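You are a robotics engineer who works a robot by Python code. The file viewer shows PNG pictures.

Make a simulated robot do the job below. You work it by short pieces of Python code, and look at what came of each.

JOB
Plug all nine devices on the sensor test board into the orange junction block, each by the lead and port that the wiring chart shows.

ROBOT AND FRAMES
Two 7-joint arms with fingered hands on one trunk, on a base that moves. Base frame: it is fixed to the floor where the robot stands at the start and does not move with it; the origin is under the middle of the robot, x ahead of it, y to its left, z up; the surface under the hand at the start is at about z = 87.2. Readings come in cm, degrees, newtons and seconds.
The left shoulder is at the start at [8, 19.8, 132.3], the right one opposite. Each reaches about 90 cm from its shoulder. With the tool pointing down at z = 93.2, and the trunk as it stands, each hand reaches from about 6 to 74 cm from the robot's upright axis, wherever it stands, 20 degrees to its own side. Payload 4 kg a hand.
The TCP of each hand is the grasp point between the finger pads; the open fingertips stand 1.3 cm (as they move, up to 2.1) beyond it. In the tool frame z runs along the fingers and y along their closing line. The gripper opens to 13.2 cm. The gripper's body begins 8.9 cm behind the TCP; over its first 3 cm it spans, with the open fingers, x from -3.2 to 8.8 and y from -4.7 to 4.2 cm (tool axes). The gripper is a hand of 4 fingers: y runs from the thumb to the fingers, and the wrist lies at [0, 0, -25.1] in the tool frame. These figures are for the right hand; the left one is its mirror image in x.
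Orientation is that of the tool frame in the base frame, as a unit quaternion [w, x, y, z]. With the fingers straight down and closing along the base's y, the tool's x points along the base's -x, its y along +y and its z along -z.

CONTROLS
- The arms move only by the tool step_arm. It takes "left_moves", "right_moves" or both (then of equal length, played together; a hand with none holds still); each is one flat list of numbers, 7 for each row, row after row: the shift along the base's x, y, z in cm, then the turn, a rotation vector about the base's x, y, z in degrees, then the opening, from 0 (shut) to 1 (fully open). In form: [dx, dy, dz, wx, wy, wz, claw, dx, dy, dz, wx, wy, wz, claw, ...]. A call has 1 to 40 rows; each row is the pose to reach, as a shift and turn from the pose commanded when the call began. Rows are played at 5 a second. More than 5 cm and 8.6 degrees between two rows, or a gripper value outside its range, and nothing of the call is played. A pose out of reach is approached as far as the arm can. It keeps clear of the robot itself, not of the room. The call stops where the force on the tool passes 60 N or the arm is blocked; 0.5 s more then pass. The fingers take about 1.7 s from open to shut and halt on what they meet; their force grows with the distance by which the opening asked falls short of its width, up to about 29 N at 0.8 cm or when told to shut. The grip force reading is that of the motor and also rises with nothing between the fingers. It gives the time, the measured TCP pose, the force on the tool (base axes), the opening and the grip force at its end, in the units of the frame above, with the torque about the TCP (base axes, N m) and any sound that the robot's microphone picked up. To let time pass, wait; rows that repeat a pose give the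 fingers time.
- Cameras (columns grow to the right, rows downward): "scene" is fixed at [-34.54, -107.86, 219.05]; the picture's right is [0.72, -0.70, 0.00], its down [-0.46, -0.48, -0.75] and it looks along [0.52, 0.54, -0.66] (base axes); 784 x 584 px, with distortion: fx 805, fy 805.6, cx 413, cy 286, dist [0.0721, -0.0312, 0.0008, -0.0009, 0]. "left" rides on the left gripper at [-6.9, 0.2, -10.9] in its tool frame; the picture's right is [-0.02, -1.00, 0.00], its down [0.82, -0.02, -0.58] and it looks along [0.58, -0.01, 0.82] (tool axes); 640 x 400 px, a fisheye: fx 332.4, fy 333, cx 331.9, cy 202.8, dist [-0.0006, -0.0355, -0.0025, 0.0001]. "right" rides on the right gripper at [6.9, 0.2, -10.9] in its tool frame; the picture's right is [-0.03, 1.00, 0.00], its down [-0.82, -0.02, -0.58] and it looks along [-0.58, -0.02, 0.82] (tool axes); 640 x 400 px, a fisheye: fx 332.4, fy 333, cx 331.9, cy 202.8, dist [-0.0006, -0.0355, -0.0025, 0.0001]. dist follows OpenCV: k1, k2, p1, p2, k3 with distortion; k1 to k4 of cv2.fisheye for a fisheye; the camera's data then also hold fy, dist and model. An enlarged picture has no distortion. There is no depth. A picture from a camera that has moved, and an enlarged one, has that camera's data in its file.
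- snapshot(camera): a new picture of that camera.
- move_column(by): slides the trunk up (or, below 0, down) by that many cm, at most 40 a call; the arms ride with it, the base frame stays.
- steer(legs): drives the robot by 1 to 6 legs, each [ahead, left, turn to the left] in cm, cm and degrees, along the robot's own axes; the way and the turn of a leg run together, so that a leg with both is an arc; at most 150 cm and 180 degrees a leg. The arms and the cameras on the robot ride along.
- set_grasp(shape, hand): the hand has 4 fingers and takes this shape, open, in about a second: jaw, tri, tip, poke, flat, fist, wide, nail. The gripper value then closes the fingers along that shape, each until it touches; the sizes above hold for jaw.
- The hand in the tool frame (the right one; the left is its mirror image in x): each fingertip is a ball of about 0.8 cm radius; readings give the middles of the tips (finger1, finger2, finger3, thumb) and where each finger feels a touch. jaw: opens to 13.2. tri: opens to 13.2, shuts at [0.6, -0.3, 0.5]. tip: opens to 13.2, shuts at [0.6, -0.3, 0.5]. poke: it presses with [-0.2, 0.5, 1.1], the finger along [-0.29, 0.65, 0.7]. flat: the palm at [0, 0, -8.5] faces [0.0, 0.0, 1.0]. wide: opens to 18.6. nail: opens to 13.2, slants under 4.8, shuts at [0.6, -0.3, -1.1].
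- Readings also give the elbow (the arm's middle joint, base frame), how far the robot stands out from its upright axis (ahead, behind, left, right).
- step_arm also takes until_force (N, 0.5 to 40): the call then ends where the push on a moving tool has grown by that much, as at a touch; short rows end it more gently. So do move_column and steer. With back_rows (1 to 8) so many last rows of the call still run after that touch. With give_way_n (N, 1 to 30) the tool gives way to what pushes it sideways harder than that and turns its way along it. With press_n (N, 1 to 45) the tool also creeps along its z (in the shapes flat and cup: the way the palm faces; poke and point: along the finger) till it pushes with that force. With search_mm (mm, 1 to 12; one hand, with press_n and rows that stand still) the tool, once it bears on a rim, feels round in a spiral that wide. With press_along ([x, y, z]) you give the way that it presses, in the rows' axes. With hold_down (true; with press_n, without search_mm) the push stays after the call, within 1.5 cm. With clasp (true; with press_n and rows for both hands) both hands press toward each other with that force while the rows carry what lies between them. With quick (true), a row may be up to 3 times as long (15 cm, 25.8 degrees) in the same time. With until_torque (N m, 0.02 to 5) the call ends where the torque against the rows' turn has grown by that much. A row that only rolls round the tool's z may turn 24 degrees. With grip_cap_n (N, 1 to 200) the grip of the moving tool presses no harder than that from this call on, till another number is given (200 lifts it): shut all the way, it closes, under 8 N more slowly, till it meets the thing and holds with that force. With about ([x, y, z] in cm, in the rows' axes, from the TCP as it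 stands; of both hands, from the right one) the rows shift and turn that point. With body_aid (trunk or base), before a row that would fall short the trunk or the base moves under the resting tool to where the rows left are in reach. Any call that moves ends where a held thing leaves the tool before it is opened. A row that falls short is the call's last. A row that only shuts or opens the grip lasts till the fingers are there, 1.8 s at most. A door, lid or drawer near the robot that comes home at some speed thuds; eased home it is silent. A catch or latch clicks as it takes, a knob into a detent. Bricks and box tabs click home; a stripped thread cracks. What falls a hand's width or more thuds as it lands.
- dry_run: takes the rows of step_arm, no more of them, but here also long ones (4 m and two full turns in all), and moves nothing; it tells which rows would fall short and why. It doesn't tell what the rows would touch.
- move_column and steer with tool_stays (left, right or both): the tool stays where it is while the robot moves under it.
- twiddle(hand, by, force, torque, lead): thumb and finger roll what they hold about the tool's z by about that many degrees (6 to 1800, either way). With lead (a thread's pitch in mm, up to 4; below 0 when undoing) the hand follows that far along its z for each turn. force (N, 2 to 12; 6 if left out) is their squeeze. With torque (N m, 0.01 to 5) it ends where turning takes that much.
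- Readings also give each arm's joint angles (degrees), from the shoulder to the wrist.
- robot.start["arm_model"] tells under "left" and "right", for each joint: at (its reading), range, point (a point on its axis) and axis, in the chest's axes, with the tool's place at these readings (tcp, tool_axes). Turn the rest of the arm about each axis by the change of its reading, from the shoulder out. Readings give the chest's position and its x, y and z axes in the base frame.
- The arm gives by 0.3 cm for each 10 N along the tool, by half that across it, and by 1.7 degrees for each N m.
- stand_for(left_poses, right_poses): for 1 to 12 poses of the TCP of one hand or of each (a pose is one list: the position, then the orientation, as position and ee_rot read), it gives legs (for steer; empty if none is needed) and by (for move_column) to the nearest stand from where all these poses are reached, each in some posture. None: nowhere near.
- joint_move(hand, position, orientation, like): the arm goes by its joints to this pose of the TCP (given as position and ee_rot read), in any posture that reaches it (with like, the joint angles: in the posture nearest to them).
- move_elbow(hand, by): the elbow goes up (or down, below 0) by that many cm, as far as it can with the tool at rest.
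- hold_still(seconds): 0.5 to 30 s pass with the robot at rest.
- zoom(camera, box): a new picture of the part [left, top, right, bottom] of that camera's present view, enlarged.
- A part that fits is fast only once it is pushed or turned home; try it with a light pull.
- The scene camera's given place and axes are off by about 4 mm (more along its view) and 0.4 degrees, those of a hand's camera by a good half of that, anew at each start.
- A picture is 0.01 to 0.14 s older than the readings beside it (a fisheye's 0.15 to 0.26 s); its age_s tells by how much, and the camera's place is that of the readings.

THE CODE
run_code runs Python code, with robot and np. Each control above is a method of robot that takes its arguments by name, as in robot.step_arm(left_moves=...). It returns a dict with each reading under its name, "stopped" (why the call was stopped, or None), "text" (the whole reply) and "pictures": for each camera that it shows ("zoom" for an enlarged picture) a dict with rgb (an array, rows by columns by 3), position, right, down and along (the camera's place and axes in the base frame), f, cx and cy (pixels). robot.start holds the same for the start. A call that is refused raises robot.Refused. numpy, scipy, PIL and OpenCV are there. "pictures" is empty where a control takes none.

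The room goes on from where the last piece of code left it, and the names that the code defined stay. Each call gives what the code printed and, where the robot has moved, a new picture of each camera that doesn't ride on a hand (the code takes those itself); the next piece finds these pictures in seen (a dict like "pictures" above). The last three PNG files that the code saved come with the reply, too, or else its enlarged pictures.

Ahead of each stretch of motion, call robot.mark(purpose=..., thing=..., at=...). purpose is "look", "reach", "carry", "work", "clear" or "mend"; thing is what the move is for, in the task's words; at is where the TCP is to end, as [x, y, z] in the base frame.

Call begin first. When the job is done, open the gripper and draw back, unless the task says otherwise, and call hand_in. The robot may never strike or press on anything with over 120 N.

Request:
begin()

```text
The code runs in /workdir/runs/start0.
t: 0.0
left_position: [40.94, 35.86, 98.73]
left_ee_rot: [0.0, 0.0, 1.0, 0.0]
left_ft_force: [-0.1, 0.0, -0.2]
left_wrist_torque: [-0.01, -0.02, -0.04]
left_finger_gap: 13.19
left_grasp_force: 0.1
left_shape: jaw
left_fingertips: [[-1.83, 7.39, 0.5], [1.84, 7.47, 0.46], [1.78, -7.37, 0.51], [-1.79, -7.37, 0.48]]
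left_joint angles: [26.2, -32.9, 95.3, 53.8, 67.8, -156.9, 131.6]
left_elbow: [14.65, 23.16, 113.9]
right_position: [59.55, -9.29, 98.63]
right_ee_rot: [0.0, 0.0, 1.0, 0.0]
right_ft_force: [0.2, -1.1, 0.4]
right_wrist_torque: [0.0, 0.02, -0.05]
right_finger_gap: 13.19
right_grasp_force: 0.0
right_shape: jaw
right_fingertips: [[1.8, 7.41, 0.49], [-1.9, 7.41, 0.48], [-1.83, -7.43, 0.5], [1.83, -7.42, 0.51]]
right_joint angles: [-11.5, 25.3, 37.6, 55.3, 105.7, 164.0, 27.2]
right_elbow: [31.54, -14.8, 112.82]
trunk travel left (down, up): [-73.3, 10.7]
robot x, y, heading: [0.28, -0.07, -0.1]
stands out: [65.5, 27.5, 44.2, 27.7]
chest position: [0.36, 0.15, 132.36]
chest axes: [[1.0, 0.0, -0.0023], [0.0, 1.0, -0.0006], [0.0023, 0.0006, 1.0]]
at 0 s; pictures: scene
```

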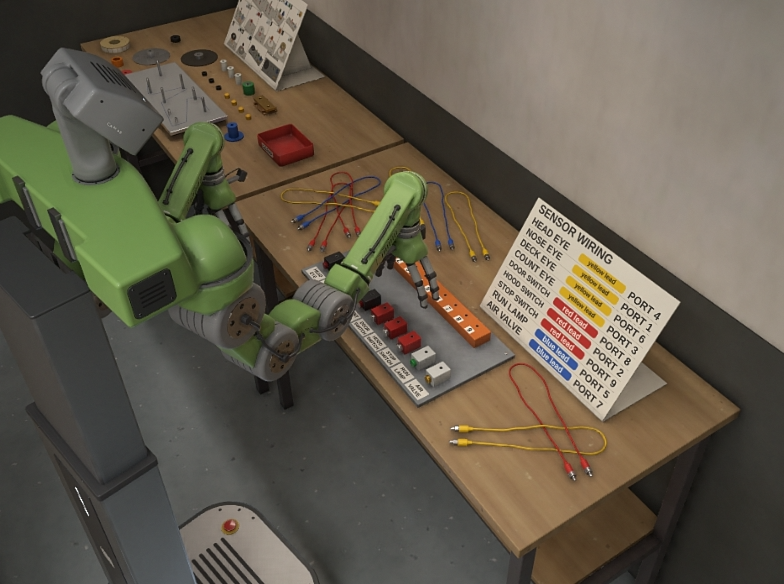

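```python
from PIL import Image
import cv2, json
print(robot.start.keys())
print(robot.start["arm_model"])
def save(p,name):
    Image.fromarray(p['rgb']).save(name)
r=robot.zoom(camera="scene",box=[470,190,690,430]); save(r['pictures']['zoom'],'z1.png')
print({k:v for k,v in r['pictures']['zoom'].items() if k!='rgb'}, r['pictures']['zoom']['rgb'].shape)
r=robot.zoom(camera="scene",box=[290,240,520,420]); save(r['pictures']['zoom'],'z2.png')
r=robot.zoom(camera="scene",box=[270,150,510,290]); save(r['pictures']['zoom'],'z3.png')
```

```text
dict_keys(['stopped', 'text', 't', 'left_position', 'left_ee_rot', 'left_ft_force', 'left_wrist_torque', 'left_finger_gap', 'left_grasp_force', 'left_shape', 'left_fingertips', 'left_joint angles', 'left_elbow', 'right_position', 'right_ee_rot', 'right_ft_force', 'right_wrist_torque', 'right_finger_gap', 'right_grasp_force', 'right_shape', 'right_fingertips', 'right_joint angles', 'right_elbow', 'trunk travel left (down, up)', 'robot x, y, heading', 'stands out', 'chest position', 'chest axes', 'pictures', 'arm_model'])
{'left': {'at': [26.18, -32.9, 95.34, 53.79, 67.78, -156.92, 131.58], 'range': [[-107.0, 107.0], [-66.0, 124.0], [-26.0, 95.0], [2.0, 147.0], [-164.0, 164.0], [-164.0, 164.0], [-172.0, 172.0]], 'point': [[7.67, 19.66, 10.05], [7.69, 19.67, 0.04], [-0.46, 15.65, -14.08], [14.4, 22.96, -18.61], [23.69, 27.53, -17.51], [40.37, 35.73, -8.29], [40.4, 35.75, -15.29]], 'axis': [[-0.0023, -0.0006, 1.0], [0.4412, -0.8974, 0.0005], [0.4412, -0.8974, 0.0005], [0.4412, -0.8974, 0.0005], [-0.804, -0.3955, -0.4441], [-0.5772, -0.6485, 0.4963], [-0.0045, -0.002, 1.0]], 'slides': [False, False, False, False, False, False, False], 'tcp': [40.48, 35.78, -33.43], 'tool_axes': [[-1.0, 0.0005, -0.0045], [0.0005, 1.0, 0.002], [0.0045, 0.002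, -1.0]]}, 'right': {'at': [-11.48, 25.25, 37.64, 55.27, 105.7, 163.98, 27.19], 'range': [[-107.0, 107.0], [-66.0, 124.0], [-26.0, 95.0], [2.0, 147.0], [-164.0, 164.0], [-164.0, 164.0], [-172.0, 172.0]], 'point': [[7.67, -19.84, 10.02], [7.69, -19.84, 0.02], [14.75, -18.4, -15.15], [31.01, -15.09, -19.56], [41.11, -13.04, -18.1], [59.02, -9.41, -8.27], [59.04, -9.4, -15.27]], 'axis': [[0.0023, 0.0006, -1.0], [0.1991, -0.98, -0.0001], [0.1991, -0.98, -0.0001], [0.1991, -0.98, -0.0001], [0.8629, 0.1752, 0.474], [0.7722, 0.396, -0.4969], [0.0039, 0.0007, -1.0]], 'slides': [False, False, False, False, False, False, False], 'tcp': [59.11, -9.39, -33.4], 'tool_axes': [[-1.0, 0.0, -0.0039], [0.0, 1.0, 0.0007], [0.0039, 0.0007, -1.0]]}}
{'position': array([ -34.54, -107.86,  219.05]), 'right': array([ 0.7178, -0.6962,  0.    ]), 'down': array([-0.4615, -0.4757, -0.7488]), 'along': array([ 0.5214,  0.5375, -0.6628]), 'f': 1966.9, 'cx': -13.5, 'cy': 234.1, 'age_s': 0.089} (585, 784, 3)
at 0 s; pictures: z1.png, z2.png, z3.png
```

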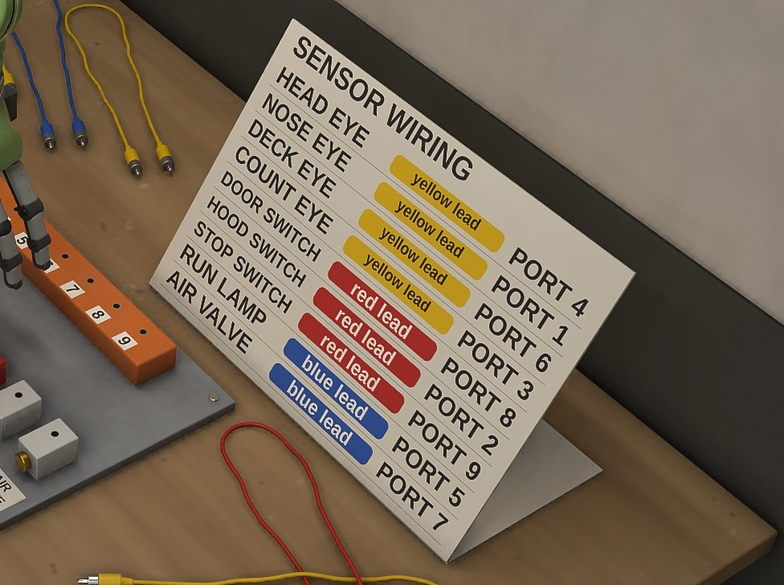

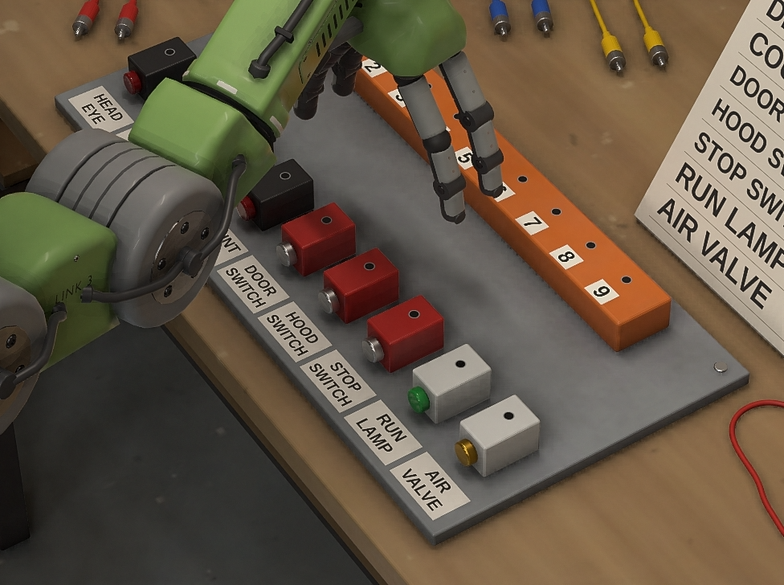

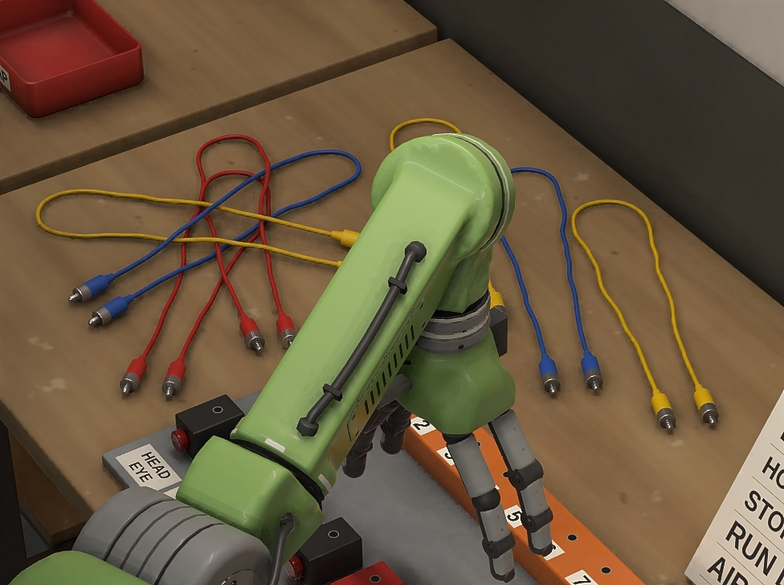

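```python
r=robot.snapshot(camera="left"); pl=r['pictures']['left']; save(pl,'l.png')
r=robot.snapshot(camera="right"); pr=r['pictures']['right']; save(pr,'r.png')
for p in (pl,pr): print({k:v for k,v in p.items() if k!='rgb'})
r=robot.zoom(camera="scene",box=[435,350,625,490]); save(r['pictures']['zoom'],'z3.png')
```

```text
{'position': array([ 47.91,  36.05, 109.68]), 'right': array([ 2.360e-02, -9.997e-01, -8.000e-04]), 'down': array([-0.8163, -0.0198,  0.5773]), 'along': array([-0.5771, -0.013 , -0.8166]), 'f': 332.4, 'cx': 331.9, 'cy': 202.8, 'fy': 333.0, 'dist': array([-0.0006, -0.0355, -0.0025,  0.0001]), 'model': 'fisheye', 'age_s': 0.228}
{'position': array([ 52.7 ,  -9.18, 109.51]), 'right': array([ 2.630e-02,  9.997e-01, -2.000e-04]), 'down': array([ 0.8166, -0.0214,  0.5768]), 'along': array([ 0.5766, -0.0153, -0.8169]), 'f': 332.4, 'cx': 331.9, 'cy': 202.8, 'fy': 333.0, 'dist': array([-0.0006, -0.0355, -0.0025,  0.0001]), 'model': 'fisheye', 'age_s': 0.194}
at 0 s; pictures: l.png, r.png, z3.png
```

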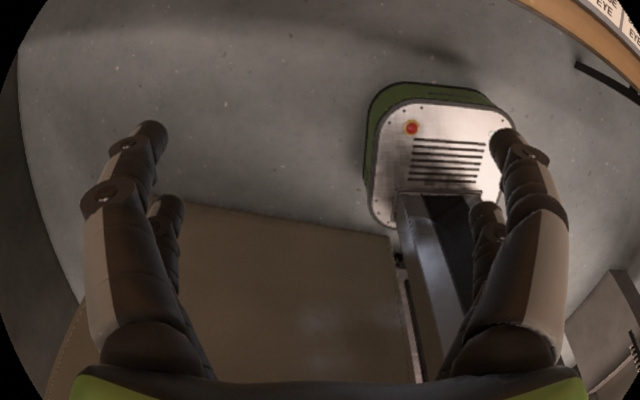

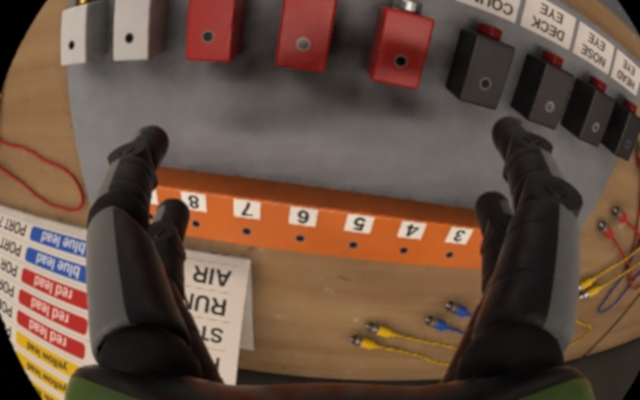

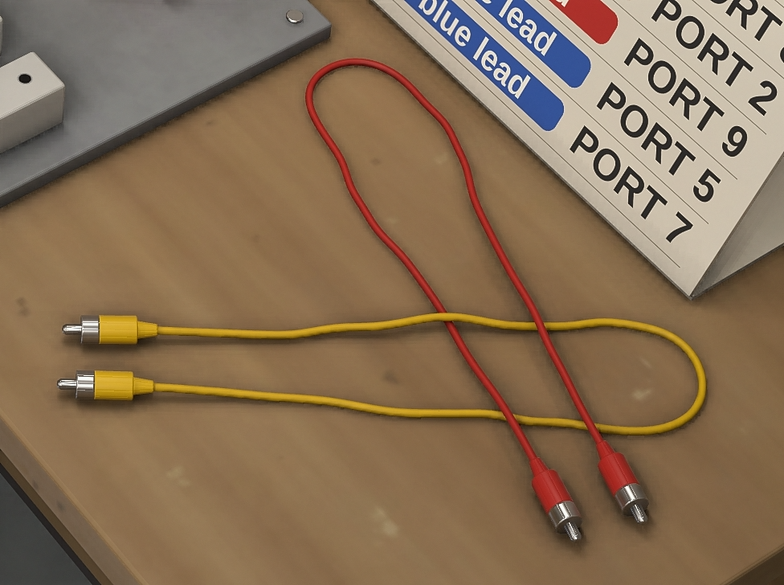

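```python
from scipy.spatial.transform import Rotation as Rot
np.set_printoptions(precision=2,suppress=True,linewidth=160)
def camR(p):
    M=np.array([p['right'],p['down'],p['along']],float)
    U,_,Vt=np.linalg.svd(M); return U@Vt
def Kof(p): return np.array([[p['f'],0,p['cx']],[0,p.get('fy',p['f']),p['cy']],[0,0,1.]])
def ray(p,uv):
    uv=np.array(uv,float).reshape(-1,1,2); K=Kof(p)
    if p.get('model')=='fisheye':
        n=cv2.fisheye.undistortPoints(uv,K,np.array(p['dist'],float)).reshape(-1,2)
    elif 'dist' in p:
        n=cv2.undistortPoints(uv,K,np.array(p['dist'],float)).reshape(-1,2)
    else:
        n=(uv.reshape(-1,2)-[p['cx'],p['cy']])/p['f']
    d=np.c_[n,np.ones(len(n))]@camR(p)
    return d/np.linalg.norm(d,axis=1,keepdims=True)
def onz(p,uv,z):
    d=ray(p,uv); o=np.array(p['position'],float)
    return np.squeeze(o+d*((z-o[2])/d[:,2])[:,None])
def proj(p,P):
    P=np.array(P,float).reshape(-1,3); c=(P-np.array(p['position']))@camR(p).T; K=Kof(p)
    if p.get('model')=='fisheye':
        r=np.hypot(c[:,0],c[:,1]); th=np.arctan2(r,c[:,2]); k=p['dist']
        td=th*(1+k[0]*th**2+k[1]*th**4+k[2]*th**6+k[3]*th**8)
        s=td/np.maximum(r,1e-9)
        return np.c_[K[0,0]*c[:,0]*s+K[0,2],K[1,1]*c[:,1]*s+K[1,2]]
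    if 'dist' in p:
        return cv2.projectPoints(c,np.zeros(3),np.zeros(3),K,np.array(p['dist'],float))[0].reshape(-1,2)
    return c[:,:2]/c[:,2:]*p['f']+[p['cx'],p['cy']]
def tri(obs):
    A=np.zeros((3,3));b=np.zeros(3);L=[]
    for p,uv in obs:
        d=ray(p,uv)[0];o=np.array(p['position'],float);M=np.eye(3)-np.outer(d,d);A+=M;b+=M@o;L.append((M,o))
    X=np.linalg.solve(A,b); return X,[round(float(np.linalg.norm(M@(X-o))),2) for M,o in L]
def Z(cam,box,name=None):
    p=robot.zoom(camera=cam,box=[int(round(b)) for b in box])['pictures']['zoom']
    if name: save(p,name)
    return p
def Zat(cam,pic,P,w,name=None):
    uv=proj(pic,P)[0]; h=w*pic['rgb'].shape[0]/pic['rgb'].shape[1]
    return Z(cam,[uv[0]-w/2,uv[1]-h/2,uv[0]+w/2,uv[1]+h/2],name)
S0=robot.start['pictures']['scene']
print({k:v for k,v in S0.items() if k!='rgb'})
zA=Z('scene',[440,400,540,475],'zA.png')
zB=Z('scene',[395,305,515,395],'zB.png')
zC=Z('scene',[410,205,510,280],'zC.png')
```

```text
{'position': array([ -34.54, -107.86,  219.05]), 'right': array([ 0.72, -0.7 ,  0.  ]), 'down': array([-0.46, -0.48, -0.75]), 'along': array([ 0.52,  0.54, -0.66]), 'f': 805.0, 'cx': 413.0, 'cy': 286.0, 'fy': 805.6, 'dist': array([ 0.07, -0.03,  0.  , -0.  ,  0.  ]), 'model': 'radial', 'age_s': 0.089}
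at 0 s; pictures: zA.png, zB.png, zC.png
```

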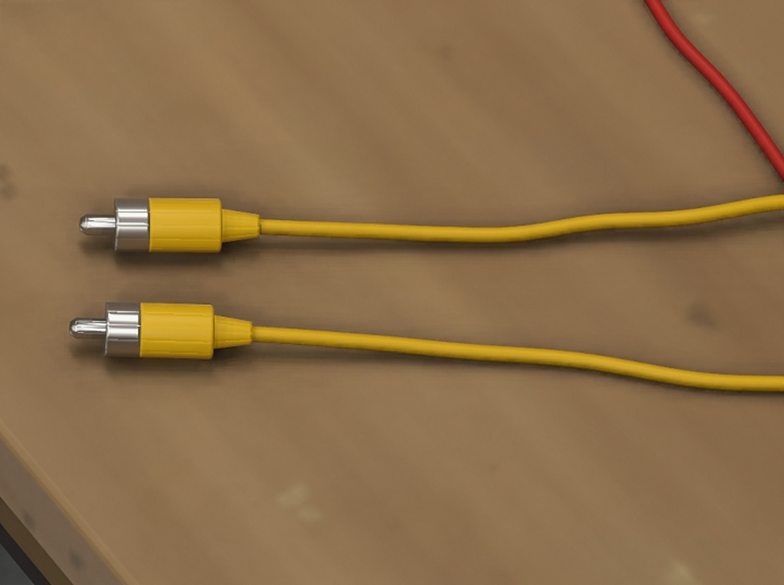

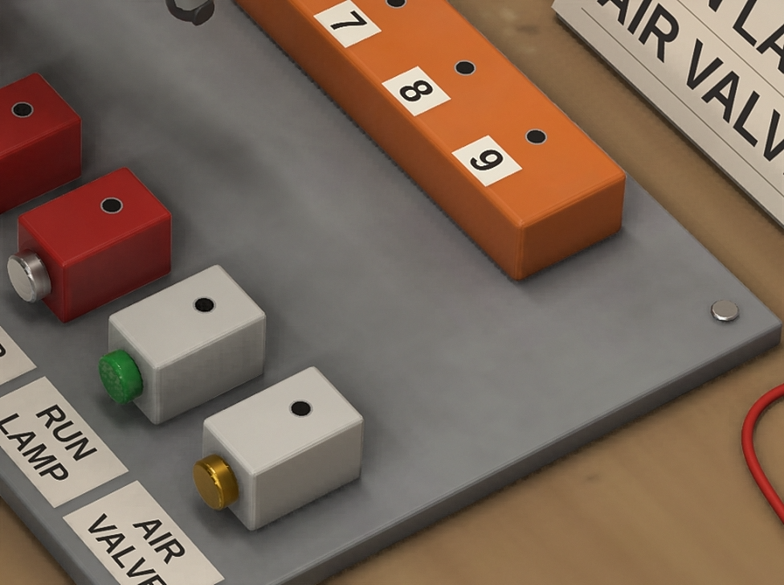

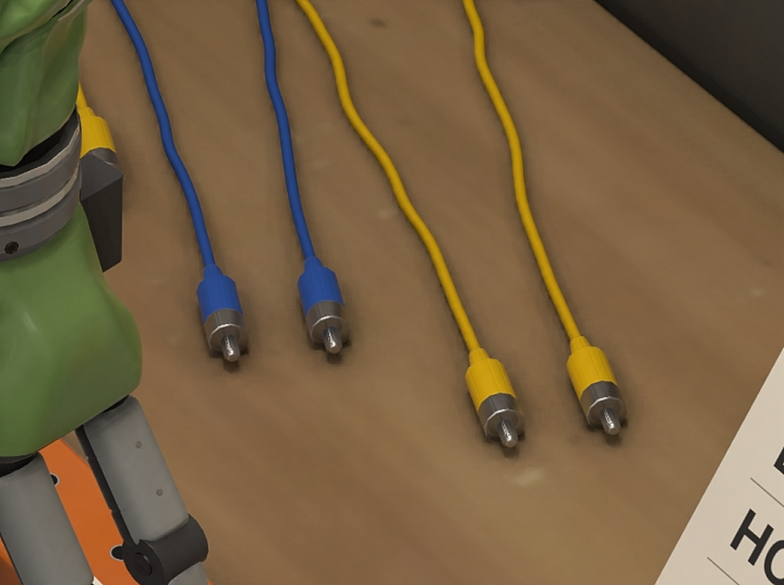

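```python
rA=Z('right',[50,0,290,150],'rA.png')
rB=Z('right',[170,150,490,350],'rB.png')
rC=Z('right',[440,0,640,180],'rC.png')
for p in (rA,rB,rC): print({k:v for k,v in p.items() if k!='rgb'},p['rgb'].shape)
```

```text
{'position': array([ 52.7 ,  -9.18, 109.51]), 'right': array([ 0.03,  1.  , -0.  ]), 'down': array([ 0.82, -0.02,  0.58]), 'along': array([ 0.58, -0.02, -0.82]), 'f': 424.9, 'cx': 694.1, 'cy': 603.3, 'age_s': 0.194} (640, 640, 3)
{'position': array([ 52.7 ,  -9.18, 109.51]), 'right': array([ 0.03,  1.  , -0.  ]), 'down': array([ 0.82, -0.02,  0.58]), 'along': array([ 0.58, -0.02, -0.82]), 'f': 562.0, 'cx': 324.5, 'cy': 221.6, 'age_s': 0.194} (640, 640, 3)
{'position': array([ 52.7 ,  -9.18, 109.51]), 'right': array([ 0.03,  1.  , -0.  ]), 'down': array([ 0.82, -0.02,  0.58]), 'along': array([ 0.58, -0.02, -0.82]), 'f': 308.7, 'cx': -22.1, 'cy': 661.8, 'age_s': 0.194} (640, 640, 3)
at 0 s; pictures: rA.png, rB.png, rC.png
```

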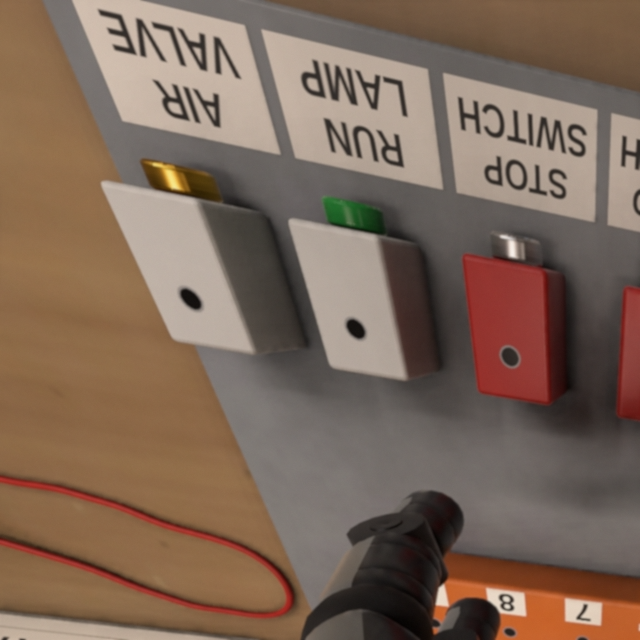

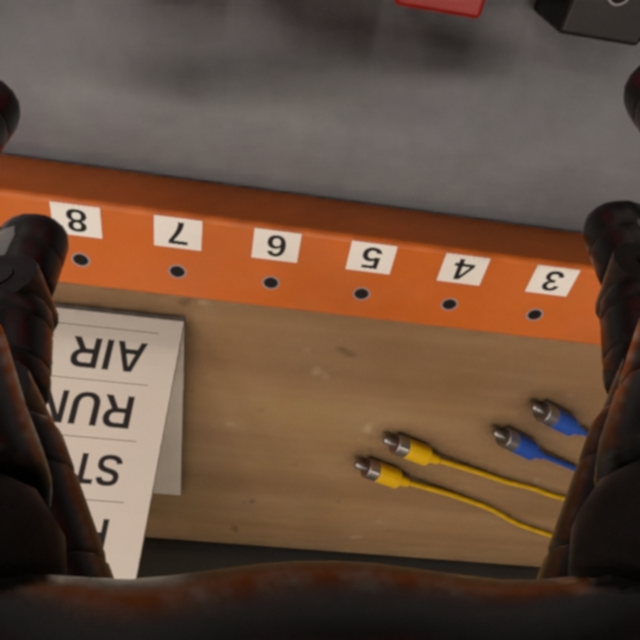

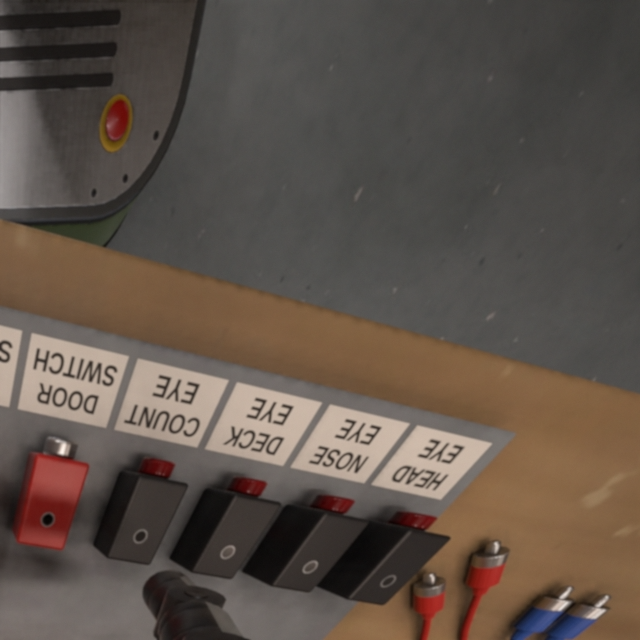

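```python
print('air',tri([(zB,(300.5,408.5)),(rA,(191,298))]))
print('run',tri([(zB,(204.5,305)),(rA,(355.5,328))]))
print('stop',tri([(zB,(111.5,205.5)),(rA,(510,356))]))
print('p8',tri([(zB,(465,68)),(rB,(80.5,260))]))
print('p7',tri([(zB,(396,0.5)),(rB,(177,271.5))]))
print('ytip1',tri([(zC,(510,443)),(rB,(384,436))]))
print('ytip2',tri([(zC,(613,431)),(rB,(355,461))]))
print('btip1',tri([(zC,(233,358)),(rB,(532,404))]))
print('btip2',tri([(zC,(335,349)),(rB,(493,430))]))
print('corner',tri([(zB,(247,527)),(rA,(102,182))]))
def topview(p,z,x0,x1,y0,y1,s=8):
    xs=np.arange(x1,x0,-1/s); ys=np.arange(y1,y0,-1/s)
    X,Y=np.meshgrid(xs,ys,indexing='ij')
    uv=proj(p,np.c_[X.ravel(),Y.ravel(),np.full(X.size,z)]).reshape(X.shape+(2,)).astype(np.float32)
    return cv2.remap(p['rgb'],uv[...,0],uv[...,1],cv2.INTER_CUBIC)
def grid(im,x0,x1,y0,y1,s,step=10):
    im=im.copy()
    for x in range(int(np.ceil(x0/step))*step,int(x1)+1,step):
        r=int(round((x1-x)*s)); cv2.line(im,(0,r),(im.shape[1],r),(255,255,255),1); cv2.putText(im,str(x),(2,r-2),0,0.4,(0,255,255),1)
    for y in range(int(np.ceil(y0/step))*step,int(y1)+1,step):
        c=int(round((y1-y)*s)); cv2.line(im,(c,0),(c,im.shape[0]),(255,255,255),1); cv2.putText(im,str(y),(c+2,12),0,0.4,(0,255,255),1)
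    return im
```

```text
air (array([ 52.1 , -27.14,  90.85]), [0.03, 0.03])
run (array([ 53.12, -21.63,  90.94]), [0.0, 0.0])
stop (array([ 54.11, -16.14,  91.06]), [0.03, 0.03])
p8 (array([ 67.66, -19.96,  91.02]), [0.15, 0.15])
p7 (array([ 68.34, -15.93,  91.13]), [0.17, 0.17])
ytip1 (array([86.35, -5.91, 87.43]), [0.42, 0.42])
ytip2 (array([89.25, -7.82, 87.41]), [0.42, 0.42])
btip1 (array([82.95,  3.31, 87.57]), [0.42, 0.42])
btip2 (array([85.73,  1.3 , 87.52]), [0.45, 0.45])
corner (array([ 48.47, -28.87,  89.5 ]), [0.43, 0.43])
at 0 s; pictures: none, as the robot has not moved
```

```python
big=Z('scene',[260,140,680,500])
im=topview(big,86.6,30,105,-75,60,8); Image.fromarray(grid(im,30,105,-75,60,8)).save('top.png')
zD=Z('scene',[275,160,395,255],'zD.png')
rD=Z('right',[540,160,640,380],'rD.png')
print({k:v for k,v in rD.items() if k!='rgb'})
```

```text
{'position': array([ 52.7 ,  -9.18, 109.51]), 'right': array([ 0.03,  1.  , -0.  ]), 'down': array([ 0.82, -0.02,  0.58]), 'along': array([ 0.58, -0.02, -0.82]), 'f': 273.0, 'cx': 54.4, 'cy': 54.4, 'age_s': 0.194}
at 0 s; pictures: top.png, zD.png, rD.png
```

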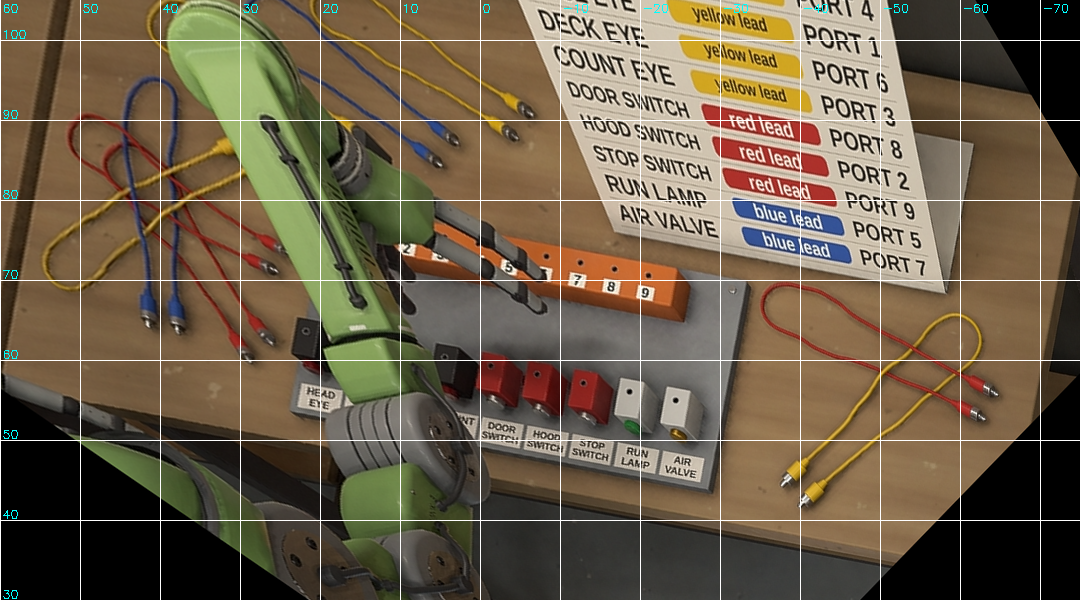

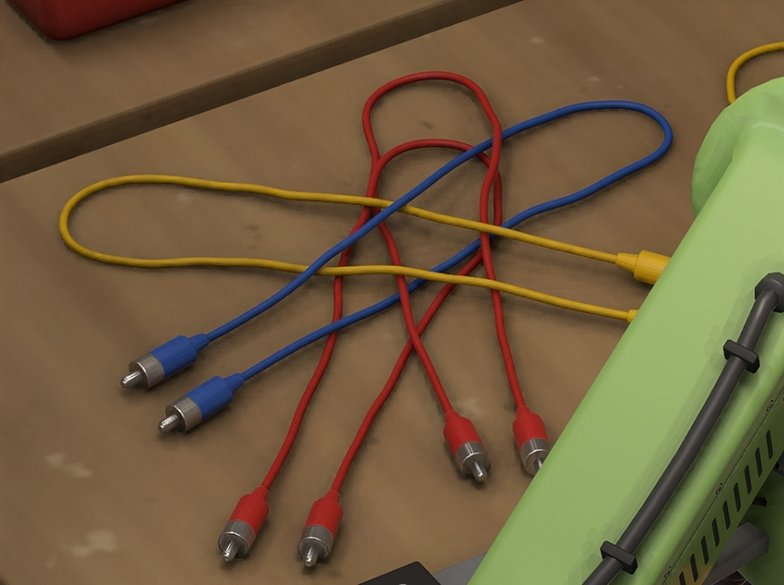

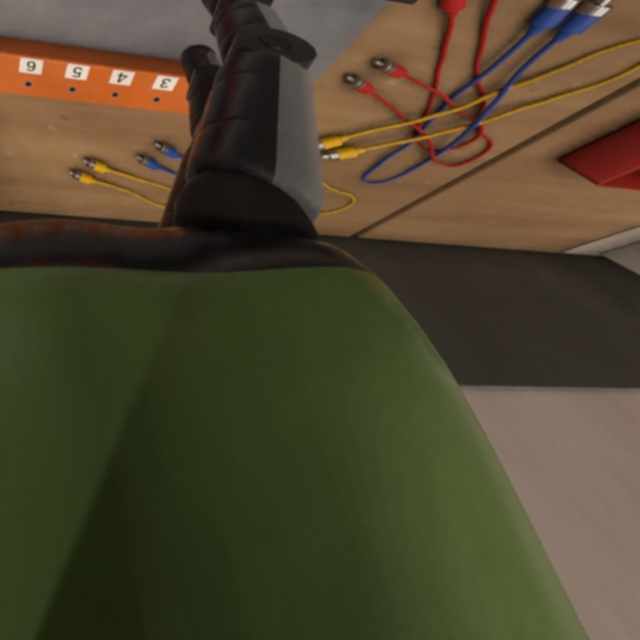

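```python
zE=Z('scene',[170,380,470,584],'zE.png')
zF=Z('scene',[480,390,760,584],'zF.png')
zG=Z('scene',[200,190,440,420],'zG.png')
```

```text
at 0 s; pictures: zE.png, zF.png, zG.png
```

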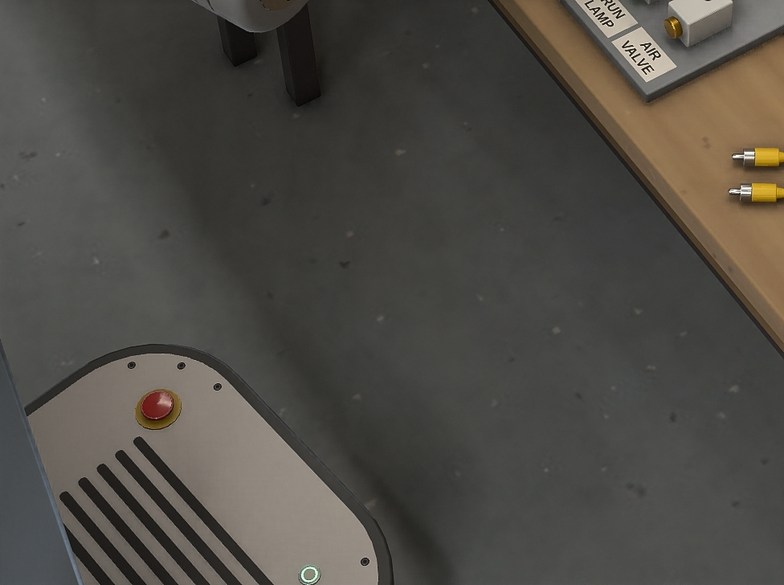

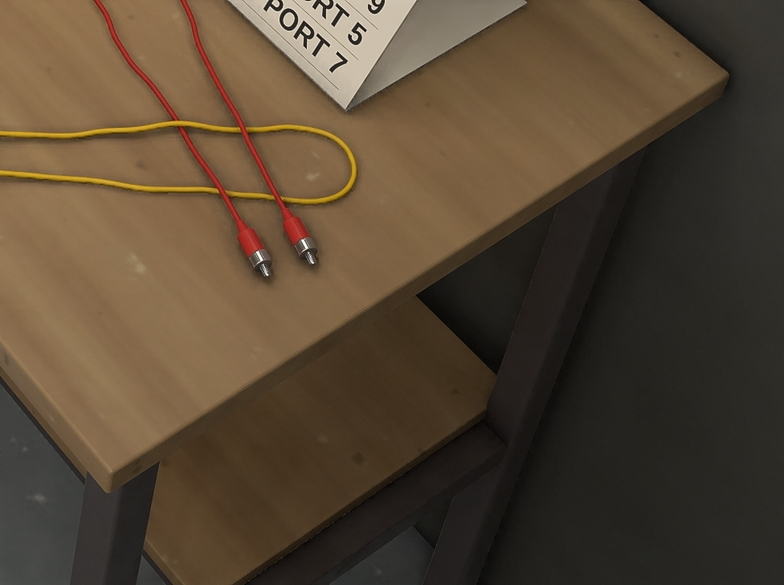

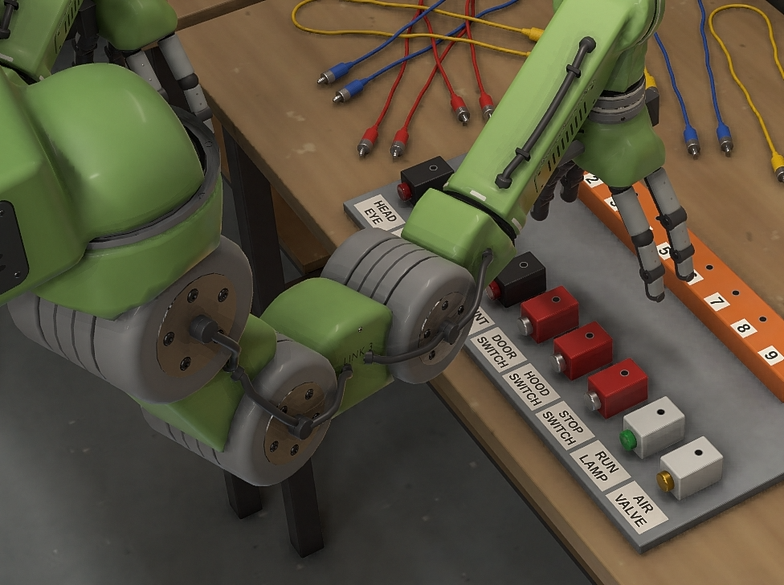

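```python
print('estop',tri([(zE,(158,405)),(rC,(119,120))]), tri([(zE,(158,405)),(pl,(411,128))]))
print('leg foot',onz(zE,[(300,106),(321,96),(288,92)],0))
ZT=86.5
print('table corners',onz(zF,[(108,470),(729,74)],ZT), onz(zG,[(157,43)],ZT), onz(S0,[(405,143)],ZT))
for z in (15,20,25,30,35,40,45):
    print(z,onz(zF,[(487,408),(417,295),(145,540),(185,583)],z).round(1).tolist(), onz(zG,[(308,265),(280,238)],z).round(1).tolist())
z1=Z('scene',[470,190,690,430])
print('chart base',onz(z1,[(150,285),(447,562),(603,470)],ZT))
for z in (105,110,115,120): print(z,onz(z1,[(293,18),(635,272)],z).tolist())
print('plug dims',onz(zA,[(80,224),(116,224),(150,224),(222,224),(260,224)],ZT+0.75))
P=onz(zA,[(80,224),(116,224),(150,224),(222,224),(260,224)],ZT+0.75); print(np.linalg.norm(P-P[0],axis=1))
dist=np.linalg.norm(P[2]-zA['position']); print('dia',53*dist/zA['f']*1,(P[2]-zA['position'])@zA['along']*53/zA['f'], 'pin',(P[2]-zA['position'])@zA['along']*19/zA['f'],'cord',(P[2]-zA['position'])@zA['along']*15/zA['f'])
print('hole dia',np.linalg.norm(np.array([52.1,-27.14,90.85])-zB['position'])*20/zB['f'])
```

```text
estop (array([14.41, 12.65, 26.82]), [0.19, 0.19]) (array([14.48, 13.5 , 25.92]), [0.13, 0.13])
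leg foot [[60.68 54.17  0.  ]
 [63.75 53.6  -0.  ]
 [61.   57.22  0.  ]]
table corners [[ 33.48 -65.04  86.5 ]
 [ 91.88 -76.13  86.5 ]] [55.89 59.42 86.5 ] [114.49  49.34  86.5 ]
15 [[102.9, -64.1, 15.0], [109.1, -51.4, 15.0], [67.0, -49.3, 15.0], [66.3, -54.7, 15.0]] [[88.7, 87.3, 15.0], [89.4, 95.0, 15.0]]
20 [[99.5, -65.2, 20.0], [105.6, -52.8, 20.0], [64.5, -50.7, 20.0], [63.9, -56.0, 20.0]] [[85.7, 82.5, 20.0], [86.4, 90.1, 20.0]]
25 [[96.2, -66.2, 25.0], [102.1, -54.1, 25.0], [62.0, -52.1, 25.0], [61.4, -57.3, 25.0]] [[82.7, 77.7, 25.0], [83.3, 85.1, 25.0]]
30 [[92.8, -67.3, 30.0], [98.6, -55.5, 30.0], [59.6, -53.6, 30.0], [58.9, -58.6, 30.0]] [[79.7, 72.9, 30.0], [80.3, 80.1, 30.0]]
35 [[89.4, -68.4, 35.0], [95.0, -56.9, 35.0], [57.1, -55.0, 35.0], [56.5, -59.9, 35.0]] [[76.6, 68.1, 35.0], [77.3, 75.2, 35.0]]
40 [[86.1, -69.4, 40.0], [91.5, -58.3, 40.0], [54.6, -56.4, 40.0], [54.0, -61.2, 40.0]] [[73.6, 63.4, 40.0], [74.2, 70.2, 40.0]]
45 [[82.7, -70.5, 45.0], [88.0, -59.7, 45.0], [52.1, -57.9, 45.0], [51.5, -62.5, 45.0]] [[70.6, 58.6, 45.0], [71.2, 65.2, 45.0]]
chart base [[ 76.04 -17.06  86.5 ]
 [ 68.54 -58.18  86.5 ]
 [ 87.16 -61.68  86.5 ]]
105 [[99.82487184000348, -13.307880577551273, 105.0], [91.62122938826334, -57.54396862984889, 105.0]]
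110 [[93.93425930865743, -17.45308528699664, 110.0], [86.09026799465252, -59.74984462152583, 110.0]]
115 [[88.04364677731138, -21.59828999644199, 115.0], [80.55930660104167, -61.95572061320278, 115.0]]
120 [[82.15303424596533, -25.743494705887358, 120.0], [75.02834520743082, -64.16159660487972, 120.0]]
plug dims [[ 43.88 -37.98  87.25]
 [ 44.56 -38.64  87.25]
 [ 45.2  -39.26  87.25]
 [ 46.55 -40.57  87.25]
 [ 47.27 -41.27  87.25]]
[0.   0.94 1.84 3.73 4.72]
dia 1.414485899395702 1.3908076431357013 pin 0.4985914192373269 cord 0.39362480466104754
hole dia 0.6660075691617153
at 0 s; pictures: 020_zoom.png
```

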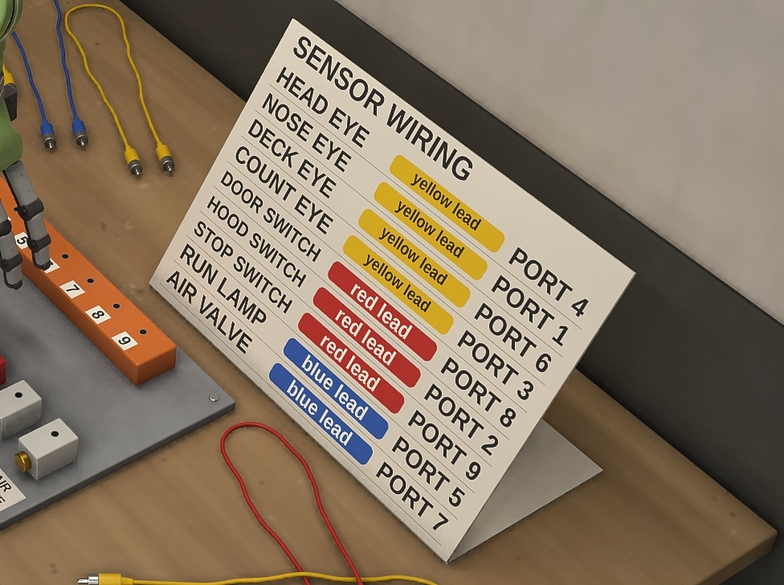

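```python
from scipy.optimize import least_squares
AM=robot.start['arm_model']
def rodr(a,t):
    a=np.array(a,float);a=a/np.linalg.norm(a);K=np.array([[0,-a[2],a[1]],[a[2],0,-a[0]],[-a[1],a[0],0]])
    return np.eye(3)+np.sin(t)*K+(1-np.cos(t))*K@K
def fk(hand,q,full=False):
    m=AM[hand];R=np.eye(3);t=np.zeros(3);pts=[];axs=[]
    for i in range(7):
        p=np.array(m['point'][i]);a=np.array(m['axis'][i])
        pts.append(R@p+t);axs.append(R@a)
        Ri=rodr(a,np.radians(q[i]-m['at'][i]))
        t=R@(p-Ri@p)+t;R=R@Ri
    P=R@np.array(m['tcp'])+t;Rt=R@np.array(m['tool_axes']).T
    return (P,Rt,np.array(pts),np.array(axs)) if full else (P,Rt)
for h in ('left','right'):
    P,Rt,pts,axs=fk(h,np.zeros(7),True); print(h,P,'\n',Rt,'\n',pts,'\n',axs)
print(onz(S0,[(193,575),(158,460),(90,495)],24), onz(S0,[(158,460)],60),onz(S0,[(158,460)],80))
```

```text
left [  7.88  19.72 -89.19] 
 [[ 0.  1.  0.]
 [ 1. -0.  0.]
 [ 0.  0. -1.]] 
 [[  7.67  19.66  10.05]
 [  7.69  19.67   0.04]
 [  7.73  19.68 -16.75]
 [ 11.38  19.69 -33.53]
 [  7.79  19.7  -43.3 ]
 [  7.83  19.7  -64.05]
 [  7.85  19.71 -71.05]] 
 [[-0.   -0.    1.  ]
 [ 0.   -1.   -0.  ]
 [ 0.   -1.   -0.  ]
 [ 0.   -1.   -0.  ]
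 [-0.   -0.    1.  ]
 [-0.   -0.87  0.5 ]
 [-0.   -0.    1.  ]]
right [  7.91 -19.78 -89.21] 
 [[-0.  1.  0.]
 [ 1.  0.  0.]
 [ 0.  0. -1.]] 
 [[  7.67 -19.84  10.02]
 [  7.69 -19.84   0.02]
 [  7.73 -19.83 -16.77]
 [ 11.37 -19.81 -33.55]
 [  7.79 -19.81 -43.33]
 [  7.85 -19.8  -64.08]
 [  7.87 -19.79 -71.08]] 
 [[ 0.    0.   -1.  ]
 [ 0.   -1.   -0.  ]
 [ 0.   -1.   -0.  ]
 [ 0.   -1.   -0.  ]
 [ 0.    0.   -1.  ]
 [ 0.   -0.87 -0.5 ]
 [ 0.    0.   -1.  ]]
[[ 0.13  9.22 24.  ]
 [12.38 47.19 24.  ]
 [-7.11 49.97 24.  ]] [ 3.72 18.58 60.  ] [-1.09  2.68 80.  ]
at 0 s; pictures: none, as the robot has not moved
```

```python
RNG=np.array(AM['right']['range'])
def wrap(a): return (a+180)%360-180
ZERO={h:fk(h,np.zeros(7),True) for h in ('left','right')}
def ik_all(hand,P,Rt,psis=np.arange(20,150,2.0)):
    # P,Rt in chest frame. psi = forearm angle from straight down
    sg=1 if hand=='left' else -1
    W=P-25.13*Rt[:,2]; S=np.array([7.69,19.67 if sg>0 else -19.84,0.03]); d=W-S
    az=np.arctan2(d[1],d[0]); r=np.hypot(d[0],d[1]); dz=-d[2]
    q1=np.degrees(az)*sg
    if abs(q1)>107: return np.zeros((0,7))
    ps=np.radians(psis)
    ex=r-(30.52*np.sin(ps)-3.54*np.cos(ps)); ez=dz-(30.52*np.cos(ps)+3.54*np.sin(ps))
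    L1=16.79;L2=np.hypot(3.65,16.78);o2=np.arctan2(3.65,16.78)
    D=np.hypot(ex,ez);c=(D**2-L1**2-L2**2)/(2*L1*L2); out=[]
    R0=ZERO[hand][1]
    for i in np.where(np.abs(c)<=1)[0]:
        for s in (1,-1):
            b=s*np.arccos(c[i]); a=np.arctan2(ex[i],ez[i])-np.arctan2(L2*np.sin(b),L1+L2*np.cos(b))
            q2=np.degrees(a);q3=np.degrees(b-o2);q4=psis[i]-q2-q3
            if not(-66<=q2<=124 and -26<=q3<=95 and 2<=q4<=147): continue
            Ra=rodr([0,0,1],az)@rodr([0,-1,0],ps[i]); M=Ra.T@Rt@R0.T
            beta=np.arccos(np.clip(M[2,2],-1,1)); s6=np.sin(beta/2)/np.sin(np.pi/3)
            if s6>1: continue
            for w in (1,-1):
                q6=w*2*np.arcsin(s6); R6=rodr([0,-0.8660,0.5*sg],q6)
                t5=np.arctan2(M[1,2],M[0,2])-np.arctan2(R6[1,2],R6[0,2])
                R7=R6.T@rodr([0,0,1],-t5)@M; t7=np.arctan2(R7[1,0],R7[0,0])
                q=np.array([q1,q2,q3,q4,wrap(np.degrees(t5)*sg),np.degrees(q6),wrap(np.degrees(t7)*sg)])
                if np.all(q>=RNG[:,0]) and np.all(q<=RNG[:,1]): out.append(q)
    return np.array(out).reshape(-1,7)
def margin(q): 
    q=np.atleast_2d(q); return np.minimum(q-RNG[:,0],RNG[:,1]-q).min(axis=1)
def Rz(d): return rodr([0,0,1],np.radians(d))
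def tochest(stand,P,Rt):
    x,y,hd,z=stand; R=Rz(hd); return R.T@(np.array(P,float)-[x,y,z]),R.T@Rt
def uvec(d): return np.array([np.cos(np.radians(d)),np.sin(np.radians(d)),0])
UP=np.array([0,0,1.])
def mkR(hand,z,c):
    x=c if hand=='right' else -c; return np.c_[x,np.cross(z,x),z]
def Rpick(hand,adeg,th):
    a=uvec(adeg);t=np.radians(th); return mkR(hand,np.sin(t)*a-np.cos(t)*UP,-np.cos(t)*a-np.sin(t)*UP)
def Rins(hand,hdeg,th):
    h=uvec(hdeg);t=np.radians(th); return mkR(hand,np.cos(t)*h-np.sin(t)*UP,np.sin(t)*h+np.cos(t)*UP)
def best(hand,stand,P,Rt):
    Q=ik_all(hand,*tochest(stand,P,Rt)); res={}
    for w in (1,-1):
        q=Q[np.sign(Q[:,5])==w]
        if len(q): m=margin(q); res[w]=(round(m.max()),q[m.argmax()].round().astype(int).tolist())
    return res
# check
for h in ('left','right'):
    P,Rt=fk(h,AM[h]['at']); Q=ik_all(h,P,Rt,np.array([sum(AM[h]['at'][1:4])])); print(h,Q,AM[h]['at'])
zz=87.2
plugs={'Y1a':(zA,(80,224),(260,224)),'Y1b':(zA,(69,327),(252,333)),
 'Y2a':(zC,(510,443),(476,350)),'Y2b':(zC,(613,431),(577,338)),'B1a':(zC,(233,358),(211,266)),'B1b':(zC,(335,349),(311,258)),
 'B2a':(zD,(122,383),(207,338)),'B2b':(zD,(160,428),(243,378)),'R2a':(zD,(226,559),(262,488)),'R2b':(zD,(309,565),(333,492)),'R3a':(zD,(481,477),(450,413)),'R3b':(zD,(543,468),(522,408))}
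PL={}
for k,(p,t,b) in plugs.items():
    T,B=onz(p,[t,b],zz); a=(T-B)/np.linalg.norm(T-B); PL[k]=(B+a*1.95,np.degrees(np.arctan2(a[1],a[0]))); print(k,PL[k],np.linalg.norm(T-B).round(2))
z3=Z('scene',[435,350,625,490])
for k,(t,b) in {'R1a':((577,540),(537,460)),'R1b':((644,520),(603,442))}.items():
    T,B=onz(z3,[t,b],zz); a=(T-B)/np.linalg.norm(T-B); PL[k]=(B+a*1.95,np.degrees(np.arctan2(a[1],a[0]))); print(k,PL[k],np.linalg.norm(T-B).round(2))
print(onz(zD,[(616,259),(665,268),(628,316)],zz))
```

```text
left [] [26.18, -32.9, 95.34, 53.79, 67.78, -156.92, 131.58]
right [[ -11.49   25.39   37.45   55.33  106.19  163.31   27.77]
 [ -11.49   25.39   37.45   55.33   73.49 -163.31   -4.93]] [-11.48, 25.25, 37.64, 55.27, 105.7, 163.98, 27.19]
Y1a (array([ 45.9 , -39.89,  87.2 ]), np.float64(135.8718635325638)) 4.73
Y1b (array([ 43.2 , -42.09,  87.2 ]), np.float64(133.54261492524233)) 4.72
Y2a (array([88.73, -2.84, 87.2 ]), np.float64(-124.12609518002476)) 4.91
Y2b (array([91.62, -4.76, 87.2 ]), np.float64(-124.07301498386742)) 4.94
B1a (array([85.53,  6.53, 87.2 ]), np.float64(-126.94976413200513)) 4.98
B1b (array([88.28,  4.48, 87.2 ]), np.float64(-126.77605210722488)) 4.94
B2a (array([66.44, 40.72, 87.2 ]), np.float64(-179.8946041032194)) 4.76
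B2b (array([65.74, 37.17, 87.2 ]), np.float64(-176.303349803331)) 4.87
R2a (array([61.72, 29.52, 87.2 ]), np.float64(-146.65278019777577)) 4.95
R2b (array([63.84, 27.04, 87.2 ]), np.float64(-141.11885624580157)) 4.99
R3a (array([71.77, 27.24, 87.2 ]), np.float64(-114.42263836497777)) 4.81
R3b (array([74.12, 25.39, 87.2 ]), np.float64(-119.2691402665001)) 4.4
R1a (array([ 53.59, -60.97,  87.2 ]), np.float64(-118.95080904475864)) 4.72
R1b (array([ 56.71, -62.53,  87.2 ]), np.float64(-118.72662397481055)) 4.65
[[85.47 32.53 87.2 ]
 [86.6  30.46 87.2 ]
 [82.94 28.91 87.2 ]]
at 0 s; pictures: 021_zoom.png
```

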